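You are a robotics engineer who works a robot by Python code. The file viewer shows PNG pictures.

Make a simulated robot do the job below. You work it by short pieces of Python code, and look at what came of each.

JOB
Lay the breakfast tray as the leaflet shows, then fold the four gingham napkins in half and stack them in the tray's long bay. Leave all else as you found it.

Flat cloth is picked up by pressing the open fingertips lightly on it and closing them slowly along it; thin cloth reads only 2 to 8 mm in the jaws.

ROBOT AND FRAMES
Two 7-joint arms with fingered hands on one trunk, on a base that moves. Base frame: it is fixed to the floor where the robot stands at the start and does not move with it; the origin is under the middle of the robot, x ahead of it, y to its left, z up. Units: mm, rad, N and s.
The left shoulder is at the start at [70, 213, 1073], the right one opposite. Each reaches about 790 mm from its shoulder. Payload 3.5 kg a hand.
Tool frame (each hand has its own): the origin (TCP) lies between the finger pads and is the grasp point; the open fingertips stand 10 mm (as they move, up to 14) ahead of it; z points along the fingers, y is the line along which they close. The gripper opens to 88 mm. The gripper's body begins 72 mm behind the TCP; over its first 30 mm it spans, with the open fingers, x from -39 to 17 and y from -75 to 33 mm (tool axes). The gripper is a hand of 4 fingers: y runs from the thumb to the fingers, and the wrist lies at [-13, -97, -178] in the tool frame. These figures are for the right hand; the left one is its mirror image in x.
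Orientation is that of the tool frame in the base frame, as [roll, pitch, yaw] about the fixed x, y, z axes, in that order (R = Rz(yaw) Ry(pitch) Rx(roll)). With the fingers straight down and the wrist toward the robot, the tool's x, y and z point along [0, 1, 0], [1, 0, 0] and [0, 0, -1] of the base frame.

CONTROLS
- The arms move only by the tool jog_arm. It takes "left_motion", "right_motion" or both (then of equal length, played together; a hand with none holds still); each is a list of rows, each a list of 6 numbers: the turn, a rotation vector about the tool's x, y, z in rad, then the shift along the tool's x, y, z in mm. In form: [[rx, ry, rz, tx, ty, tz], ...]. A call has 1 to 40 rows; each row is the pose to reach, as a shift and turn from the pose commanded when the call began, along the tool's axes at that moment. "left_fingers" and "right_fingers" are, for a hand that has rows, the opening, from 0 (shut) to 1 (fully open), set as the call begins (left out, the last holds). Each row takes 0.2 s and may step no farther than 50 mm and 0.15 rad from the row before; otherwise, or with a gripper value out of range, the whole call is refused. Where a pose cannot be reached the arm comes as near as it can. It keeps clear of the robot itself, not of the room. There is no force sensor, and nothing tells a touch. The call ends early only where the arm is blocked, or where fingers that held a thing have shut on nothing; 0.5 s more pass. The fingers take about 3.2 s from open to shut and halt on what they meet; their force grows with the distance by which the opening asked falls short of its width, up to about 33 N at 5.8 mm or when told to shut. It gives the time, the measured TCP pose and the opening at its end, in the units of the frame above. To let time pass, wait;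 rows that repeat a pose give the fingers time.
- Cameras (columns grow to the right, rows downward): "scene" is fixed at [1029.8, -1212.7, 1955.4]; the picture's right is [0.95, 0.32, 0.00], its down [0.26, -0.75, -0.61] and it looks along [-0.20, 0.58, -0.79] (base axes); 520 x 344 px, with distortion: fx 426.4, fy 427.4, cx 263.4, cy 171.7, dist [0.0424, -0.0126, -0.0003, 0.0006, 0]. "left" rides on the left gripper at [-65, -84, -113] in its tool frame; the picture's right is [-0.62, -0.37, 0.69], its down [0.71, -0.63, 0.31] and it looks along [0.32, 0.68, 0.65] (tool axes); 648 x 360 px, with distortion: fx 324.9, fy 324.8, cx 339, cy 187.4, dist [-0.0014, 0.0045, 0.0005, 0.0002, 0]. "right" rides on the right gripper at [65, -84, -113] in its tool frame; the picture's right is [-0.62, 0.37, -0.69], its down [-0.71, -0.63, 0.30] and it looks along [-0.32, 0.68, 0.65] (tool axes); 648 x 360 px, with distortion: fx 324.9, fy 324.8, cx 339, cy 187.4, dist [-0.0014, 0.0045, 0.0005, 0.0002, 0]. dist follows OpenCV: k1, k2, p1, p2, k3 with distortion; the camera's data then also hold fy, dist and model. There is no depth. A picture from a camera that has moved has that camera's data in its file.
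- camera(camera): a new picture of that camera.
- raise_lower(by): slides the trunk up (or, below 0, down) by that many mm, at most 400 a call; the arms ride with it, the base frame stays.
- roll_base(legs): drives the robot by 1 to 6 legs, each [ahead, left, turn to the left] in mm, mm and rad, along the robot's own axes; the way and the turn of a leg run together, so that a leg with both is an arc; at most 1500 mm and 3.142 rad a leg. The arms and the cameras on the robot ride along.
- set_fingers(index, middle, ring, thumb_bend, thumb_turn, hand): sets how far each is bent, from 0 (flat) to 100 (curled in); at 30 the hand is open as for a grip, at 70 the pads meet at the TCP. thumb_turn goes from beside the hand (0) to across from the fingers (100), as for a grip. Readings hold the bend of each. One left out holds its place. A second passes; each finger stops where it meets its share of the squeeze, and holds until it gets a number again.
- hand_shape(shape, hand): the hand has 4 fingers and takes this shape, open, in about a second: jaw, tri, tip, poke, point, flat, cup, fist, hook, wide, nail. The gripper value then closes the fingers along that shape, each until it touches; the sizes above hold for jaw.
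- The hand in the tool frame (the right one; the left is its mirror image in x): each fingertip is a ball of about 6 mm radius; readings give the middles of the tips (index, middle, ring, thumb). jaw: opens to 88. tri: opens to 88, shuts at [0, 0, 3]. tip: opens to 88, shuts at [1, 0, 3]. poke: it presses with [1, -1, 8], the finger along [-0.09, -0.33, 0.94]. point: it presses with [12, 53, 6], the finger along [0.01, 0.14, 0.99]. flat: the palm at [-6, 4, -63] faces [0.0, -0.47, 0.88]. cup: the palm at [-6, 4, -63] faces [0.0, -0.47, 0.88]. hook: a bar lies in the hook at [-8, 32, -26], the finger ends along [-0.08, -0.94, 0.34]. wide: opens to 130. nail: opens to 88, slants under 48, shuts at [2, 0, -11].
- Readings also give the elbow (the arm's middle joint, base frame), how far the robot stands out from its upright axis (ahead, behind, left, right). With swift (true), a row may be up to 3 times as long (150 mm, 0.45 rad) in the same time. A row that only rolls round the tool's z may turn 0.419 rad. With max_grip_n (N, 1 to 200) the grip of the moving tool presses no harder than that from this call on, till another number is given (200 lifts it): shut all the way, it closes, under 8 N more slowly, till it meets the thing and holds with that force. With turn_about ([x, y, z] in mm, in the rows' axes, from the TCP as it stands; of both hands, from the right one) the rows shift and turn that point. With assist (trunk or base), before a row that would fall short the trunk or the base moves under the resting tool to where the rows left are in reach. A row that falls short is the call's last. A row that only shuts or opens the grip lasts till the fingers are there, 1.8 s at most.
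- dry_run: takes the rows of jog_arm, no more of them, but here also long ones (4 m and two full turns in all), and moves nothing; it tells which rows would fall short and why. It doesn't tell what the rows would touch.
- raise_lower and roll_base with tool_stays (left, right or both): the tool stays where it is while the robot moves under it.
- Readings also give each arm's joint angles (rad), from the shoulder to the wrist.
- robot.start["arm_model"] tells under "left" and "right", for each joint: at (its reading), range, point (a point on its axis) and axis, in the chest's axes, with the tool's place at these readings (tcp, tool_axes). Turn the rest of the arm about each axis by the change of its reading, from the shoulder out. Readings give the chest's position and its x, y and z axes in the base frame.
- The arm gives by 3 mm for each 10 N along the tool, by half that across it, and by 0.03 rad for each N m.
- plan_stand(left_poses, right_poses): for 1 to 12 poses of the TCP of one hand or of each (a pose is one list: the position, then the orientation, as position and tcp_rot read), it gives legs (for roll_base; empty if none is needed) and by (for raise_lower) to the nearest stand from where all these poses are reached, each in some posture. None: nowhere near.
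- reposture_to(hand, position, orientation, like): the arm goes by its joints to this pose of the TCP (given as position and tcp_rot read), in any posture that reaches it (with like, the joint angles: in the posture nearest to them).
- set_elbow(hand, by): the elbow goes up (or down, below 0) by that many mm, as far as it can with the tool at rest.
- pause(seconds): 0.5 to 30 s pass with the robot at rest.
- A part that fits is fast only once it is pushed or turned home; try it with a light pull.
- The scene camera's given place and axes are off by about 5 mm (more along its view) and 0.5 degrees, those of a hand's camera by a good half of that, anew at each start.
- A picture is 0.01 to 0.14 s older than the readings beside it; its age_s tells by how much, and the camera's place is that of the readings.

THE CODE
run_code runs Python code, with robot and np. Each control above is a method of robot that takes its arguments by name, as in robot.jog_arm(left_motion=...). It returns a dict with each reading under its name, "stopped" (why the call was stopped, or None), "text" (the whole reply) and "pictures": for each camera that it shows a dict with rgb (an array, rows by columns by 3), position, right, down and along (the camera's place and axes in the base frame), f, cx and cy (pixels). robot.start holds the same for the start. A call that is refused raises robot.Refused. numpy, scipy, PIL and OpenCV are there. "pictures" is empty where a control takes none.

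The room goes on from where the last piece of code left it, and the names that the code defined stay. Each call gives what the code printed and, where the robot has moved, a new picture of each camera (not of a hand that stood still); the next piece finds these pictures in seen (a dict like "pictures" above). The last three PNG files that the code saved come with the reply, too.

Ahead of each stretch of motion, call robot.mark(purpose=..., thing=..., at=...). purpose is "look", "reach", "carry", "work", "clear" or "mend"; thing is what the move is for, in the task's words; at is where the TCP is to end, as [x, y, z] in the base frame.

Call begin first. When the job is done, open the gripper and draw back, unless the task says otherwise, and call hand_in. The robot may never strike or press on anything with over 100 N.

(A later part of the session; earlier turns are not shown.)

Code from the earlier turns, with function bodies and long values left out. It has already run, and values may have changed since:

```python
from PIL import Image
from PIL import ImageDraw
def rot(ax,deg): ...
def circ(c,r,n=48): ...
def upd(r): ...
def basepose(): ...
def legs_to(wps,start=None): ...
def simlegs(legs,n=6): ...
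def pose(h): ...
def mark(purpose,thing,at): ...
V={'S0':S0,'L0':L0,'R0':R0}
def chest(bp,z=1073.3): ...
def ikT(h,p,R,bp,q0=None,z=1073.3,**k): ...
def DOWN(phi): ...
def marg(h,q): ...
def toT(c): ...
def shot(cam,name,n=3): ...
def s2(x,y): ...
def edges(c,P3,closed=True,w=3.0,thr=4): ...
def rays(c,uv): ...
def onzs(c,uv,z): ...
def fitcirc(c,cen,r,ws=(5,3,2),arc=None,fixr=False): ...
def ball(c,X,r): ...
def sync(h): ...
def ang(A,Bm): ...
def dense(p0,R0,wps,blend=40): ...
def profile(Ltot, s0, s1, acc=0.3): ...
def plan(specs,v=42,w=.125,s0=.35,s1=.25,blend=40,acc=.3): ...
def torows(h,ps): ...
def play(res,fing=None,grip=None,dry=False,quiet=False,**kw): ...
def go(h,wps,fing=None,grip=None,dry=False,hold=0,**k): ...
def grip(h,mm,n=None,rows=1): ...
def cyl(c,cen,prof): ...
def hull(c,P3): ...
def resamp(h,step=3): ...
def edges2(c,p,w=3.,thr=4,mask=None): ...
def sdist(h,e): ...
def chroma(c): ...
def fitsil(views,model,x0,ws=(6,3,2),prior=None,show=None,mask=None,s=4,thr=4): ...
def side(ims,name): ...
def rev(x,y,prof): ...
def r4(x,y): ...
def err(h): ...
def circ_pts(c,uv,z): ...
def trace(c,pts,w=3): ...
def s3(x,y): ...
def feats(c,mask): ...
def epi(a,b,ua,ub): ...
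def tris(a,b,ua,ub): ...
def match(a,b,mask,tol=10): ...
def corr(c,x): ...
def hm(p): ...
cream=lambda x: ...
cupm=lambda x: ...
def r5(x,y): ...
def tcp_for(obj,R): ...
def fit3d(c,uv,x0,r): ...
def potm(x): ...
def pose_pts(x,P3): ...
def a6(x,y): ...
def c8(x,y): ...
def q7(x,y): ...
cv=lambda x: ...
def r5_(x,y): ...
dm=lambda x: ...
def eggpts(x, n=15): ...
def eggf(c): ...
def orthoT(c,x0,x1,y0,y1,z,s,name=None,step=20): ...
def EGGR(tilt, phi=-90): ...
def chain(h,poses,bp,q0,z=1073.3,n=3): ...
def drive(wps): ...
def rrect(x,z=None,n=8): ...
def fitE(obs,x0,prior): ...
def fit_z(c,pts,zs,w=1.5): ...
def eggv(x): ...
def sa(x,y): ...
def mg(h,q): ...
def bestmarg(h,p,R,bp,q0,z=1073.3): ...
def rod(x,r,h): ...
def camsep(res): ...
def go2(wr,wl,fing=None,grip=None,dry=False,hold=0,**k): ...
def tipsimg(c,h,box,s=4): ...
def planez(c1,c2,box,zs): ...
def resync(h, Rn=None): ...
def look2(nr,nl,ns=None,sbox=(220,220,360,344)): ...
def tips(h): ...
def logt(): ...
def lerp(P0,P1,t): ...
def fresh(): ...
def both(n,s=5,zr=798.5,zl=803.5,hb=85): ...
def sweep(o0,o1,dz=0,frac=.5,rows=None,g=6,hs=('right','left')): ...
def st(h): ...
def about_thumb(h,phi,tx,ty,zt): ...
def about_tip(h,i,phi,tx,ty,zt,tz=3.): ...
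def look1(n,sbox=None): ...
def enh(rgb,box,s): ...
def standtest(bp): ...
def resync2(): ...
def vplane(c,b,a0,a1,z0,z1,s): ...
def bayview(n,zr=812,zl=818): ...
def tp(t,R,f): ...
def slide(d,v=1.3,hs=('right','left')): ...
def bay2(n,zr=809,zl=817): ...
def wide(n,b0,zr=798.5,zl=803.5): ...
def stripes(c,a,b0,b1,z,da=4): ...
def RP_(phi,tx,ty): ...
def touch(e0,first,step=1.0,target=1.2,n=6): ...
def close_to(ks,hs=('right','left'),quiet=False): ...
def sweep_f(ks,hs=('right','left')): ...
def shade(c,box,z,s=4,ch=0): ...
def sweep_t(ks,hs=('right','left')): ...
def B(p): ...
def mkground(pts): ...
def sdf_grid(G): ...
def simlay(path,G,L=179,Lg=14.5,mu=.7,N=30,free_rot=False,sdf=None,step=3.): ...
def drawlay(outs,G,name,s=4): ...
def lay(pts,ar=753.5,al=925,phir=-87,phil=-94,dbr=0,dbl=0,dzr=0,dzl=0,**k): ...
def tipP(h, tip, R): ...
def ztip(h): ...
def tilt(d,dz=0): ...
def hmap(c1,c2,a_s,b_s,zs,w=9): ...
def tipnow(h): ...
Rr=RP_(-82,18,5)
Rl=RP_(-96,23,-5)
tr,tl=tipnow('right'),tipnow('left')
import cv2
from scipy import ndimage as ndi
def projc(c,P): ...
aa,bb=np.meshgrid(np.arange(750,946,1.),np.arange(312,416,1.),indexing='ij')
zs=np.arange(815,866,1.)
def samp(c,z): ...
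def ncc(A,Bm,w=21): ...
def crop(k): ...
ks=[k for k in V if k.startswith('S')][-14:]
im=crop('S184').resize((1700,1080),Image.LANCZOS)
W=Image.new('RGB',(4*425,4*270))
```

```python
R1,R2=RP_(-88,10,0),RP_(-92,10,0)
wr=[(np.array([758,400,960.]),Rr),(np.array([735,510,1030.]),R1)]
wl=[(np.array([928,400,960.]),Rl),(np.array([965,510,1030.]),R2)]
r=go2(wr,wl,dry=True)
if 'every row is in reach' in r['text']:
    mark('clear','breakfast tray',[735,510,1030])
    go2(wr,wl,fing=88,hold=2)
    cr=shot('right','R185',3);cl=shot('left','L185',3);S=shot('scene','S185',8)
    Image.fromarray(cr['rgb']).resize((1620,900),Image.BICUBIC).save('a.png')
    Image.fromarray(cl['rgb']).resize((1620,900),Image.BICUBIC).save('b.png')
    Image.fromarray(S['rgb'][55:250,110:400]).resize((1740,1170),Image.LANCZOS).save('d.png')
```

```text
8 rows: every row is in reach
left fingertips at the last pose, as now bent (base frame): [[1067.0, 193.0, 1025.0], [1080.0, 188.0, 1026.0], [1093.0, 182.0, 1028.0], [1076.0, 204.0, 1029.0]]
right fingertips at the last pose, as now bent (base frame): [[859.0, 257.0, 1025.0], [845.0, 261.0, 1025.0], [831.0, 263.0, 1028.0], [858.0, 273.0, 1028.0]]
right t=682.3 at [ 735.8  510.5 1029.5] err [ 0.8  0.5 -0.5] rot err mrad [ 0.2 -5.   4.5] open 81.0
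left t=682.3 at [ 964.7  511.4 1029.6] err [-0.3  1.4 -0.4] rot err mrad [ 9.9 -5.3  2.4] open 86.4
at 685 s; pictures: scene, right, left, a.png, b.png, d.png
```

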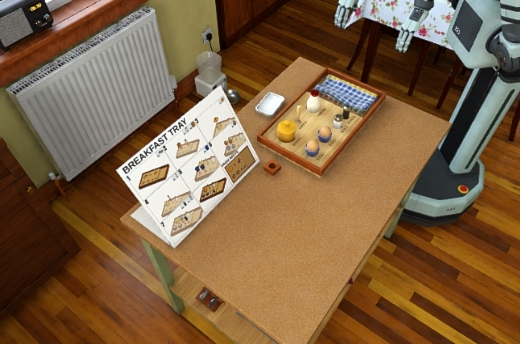

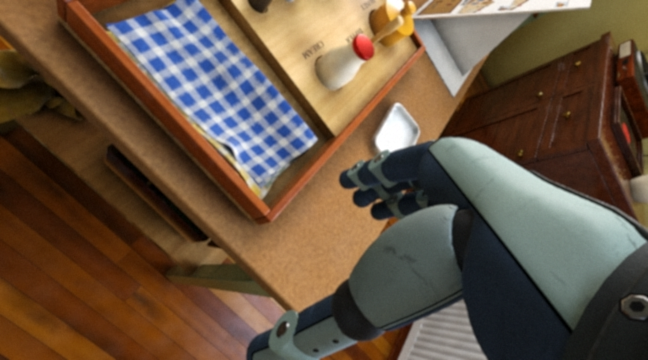

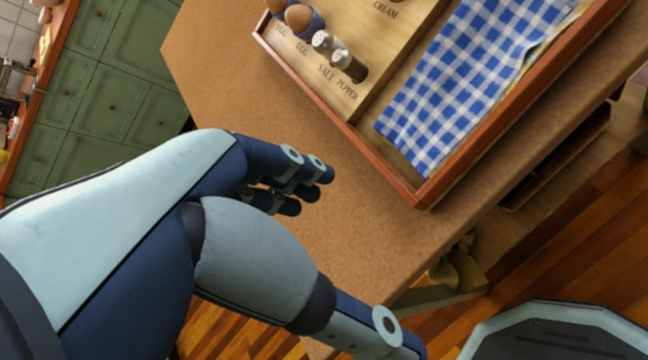

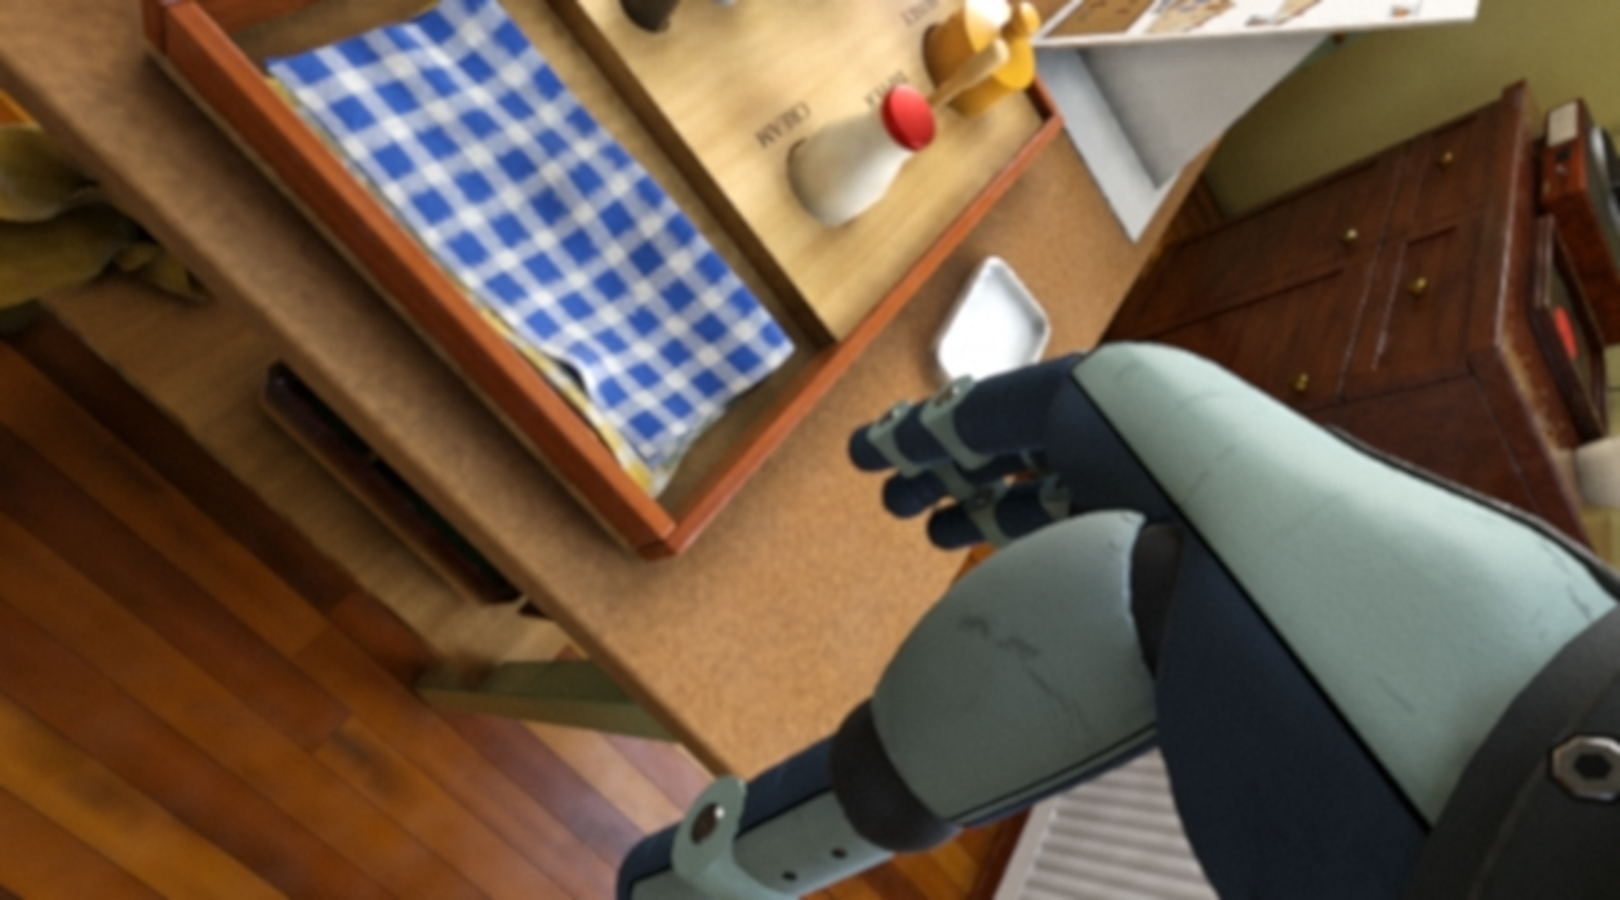

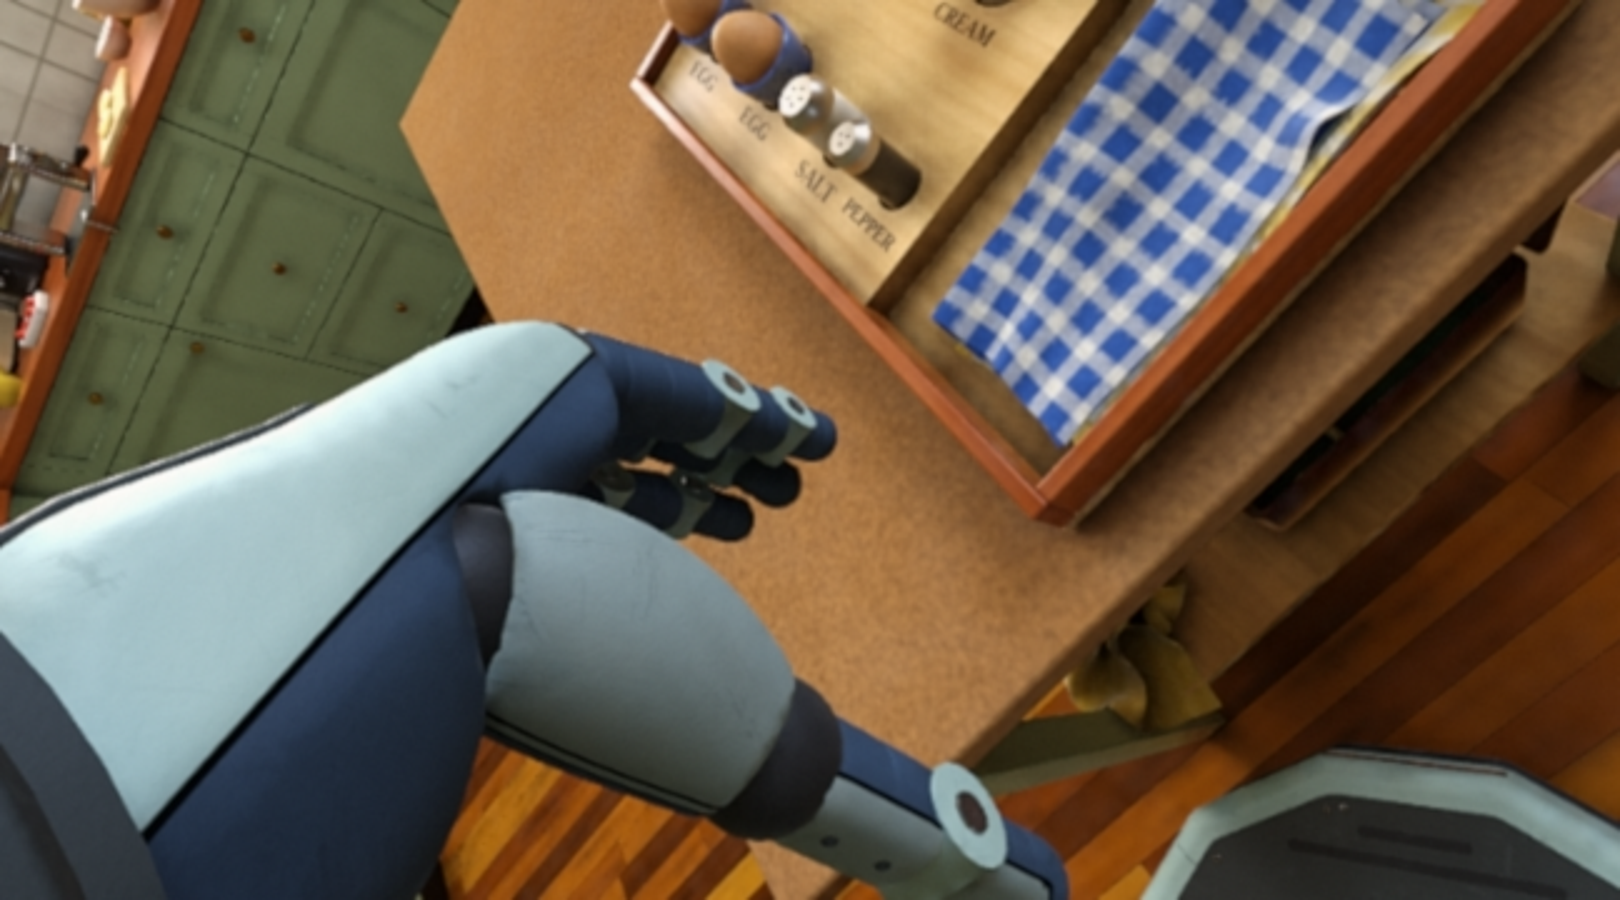

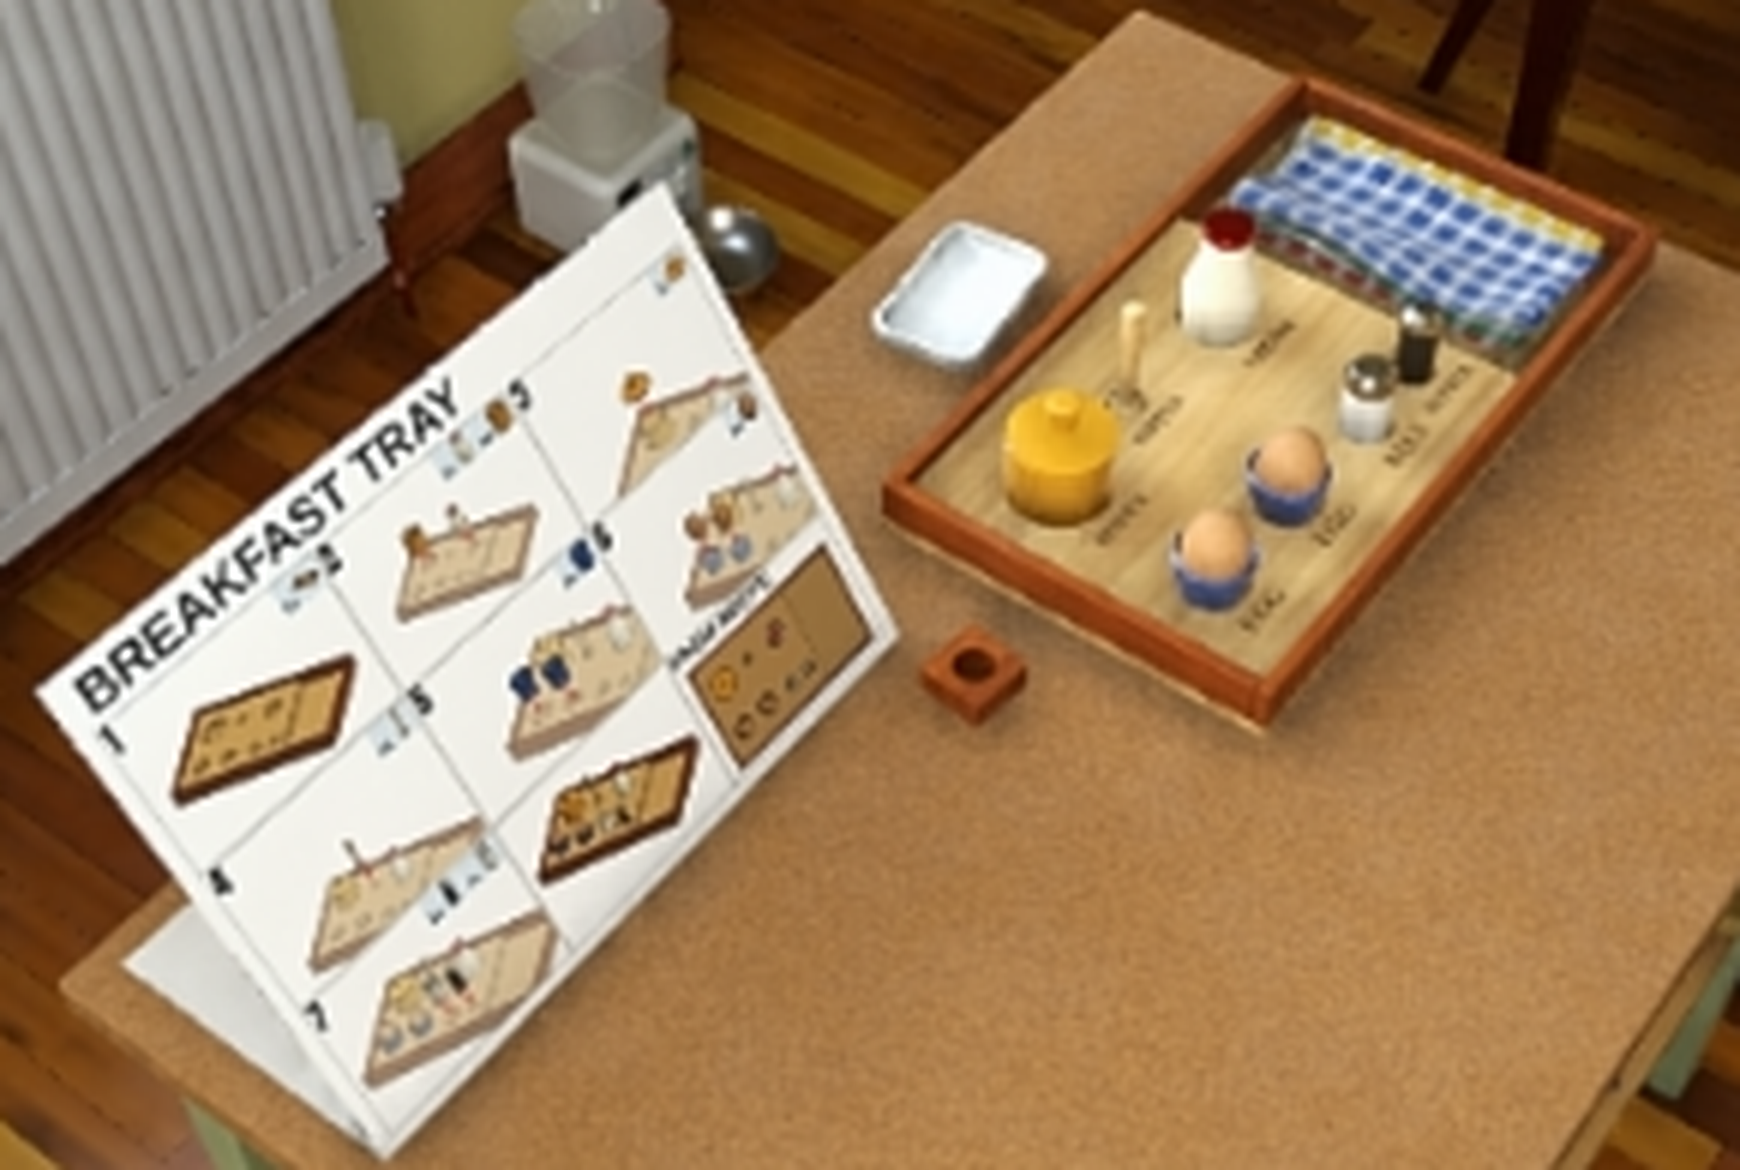

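```python
A0=robot.start['pictures']['scene']['rgb'];A1=V['S185']['rgb']
D=np.clip(np.abs(cv2.GaussianBlur(A0,(3,3),0).astype(int)-cv2.GaussianBlur(A1,(3,3),0).astype(int))*3,0,255).astype(np.uint8)
W=Image.new('RGB',(1820,1204))
for i,x in enumerate((A0,A1,D)): W.paste(Image.fromarray(x).resize((910,602),Image.BICUBIC),(i%2*910,i//2*602))
W.save('a.png')
```

```text
at 685 s; pictures: a.png
```

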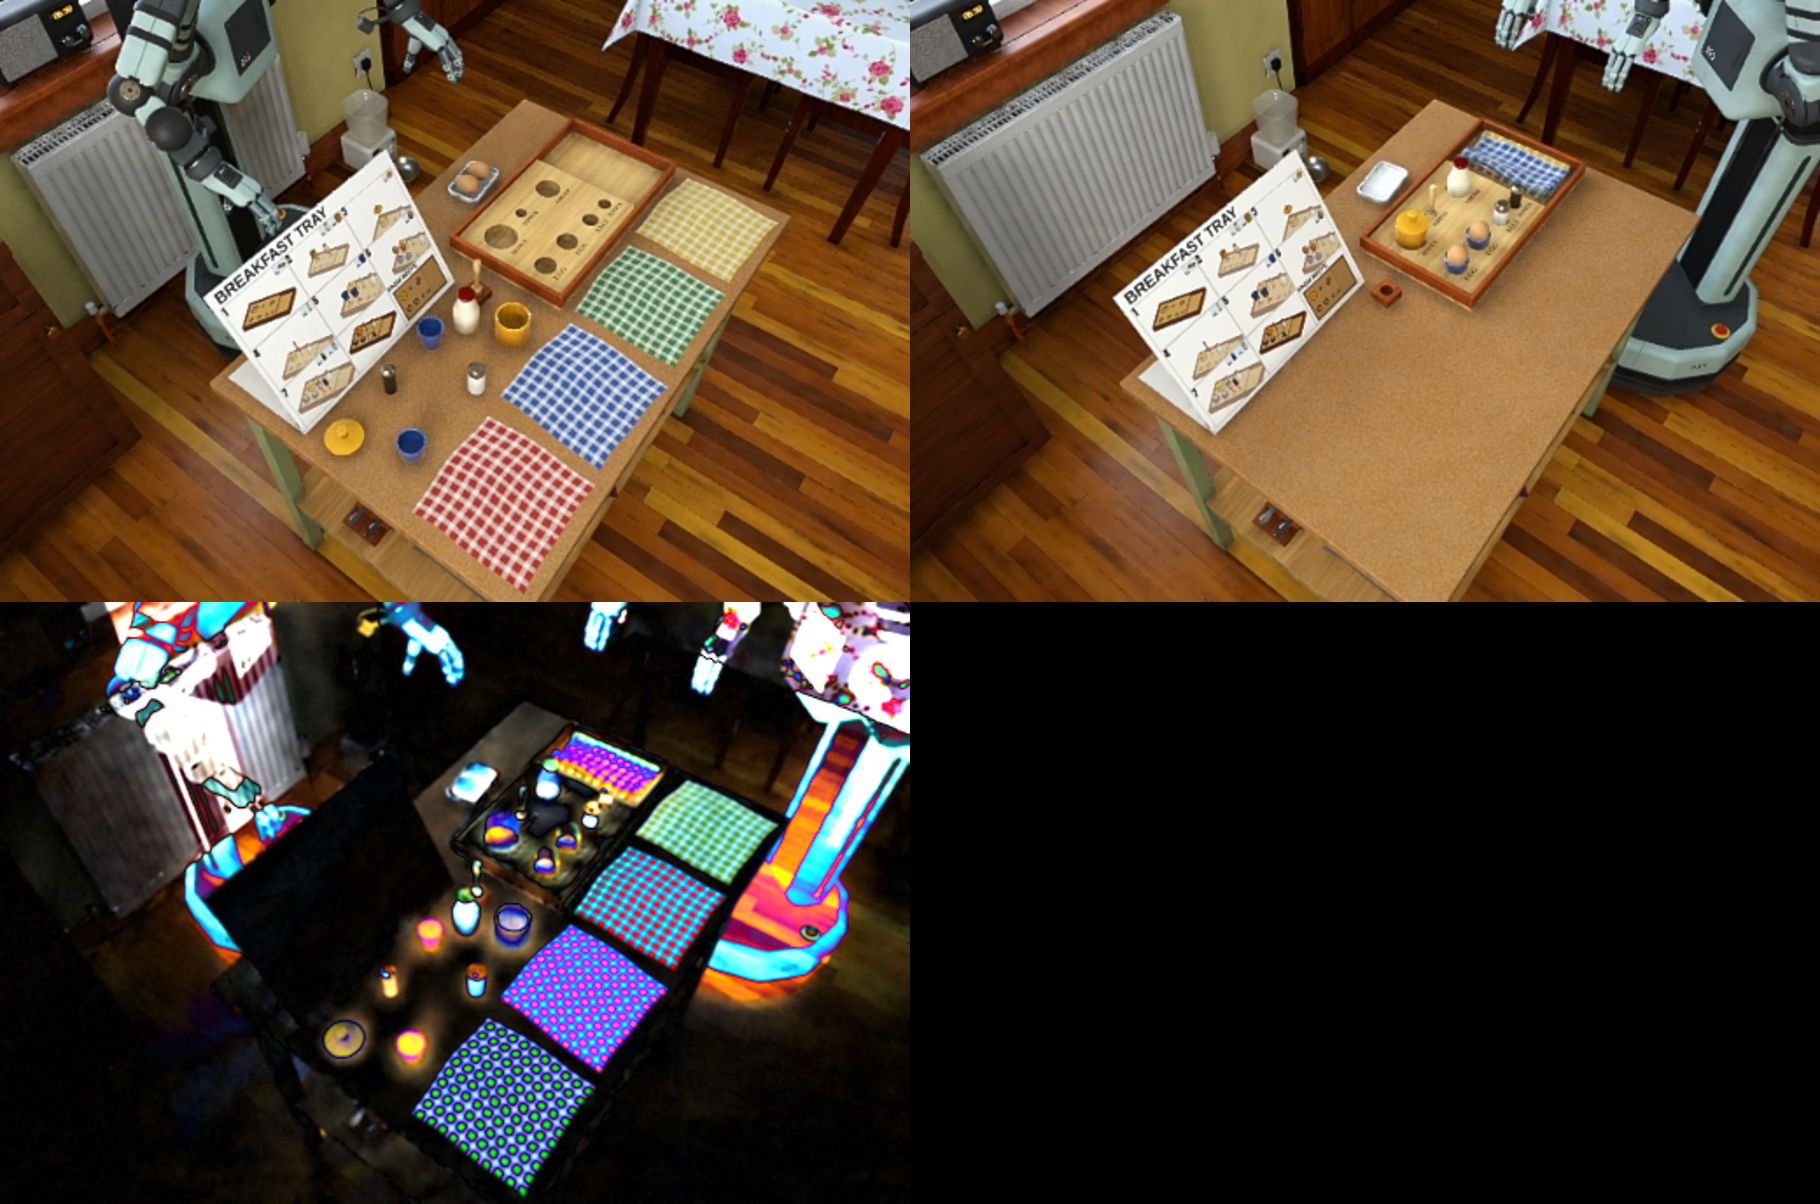

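Request:
hand_in()

```text
Handed in.
```

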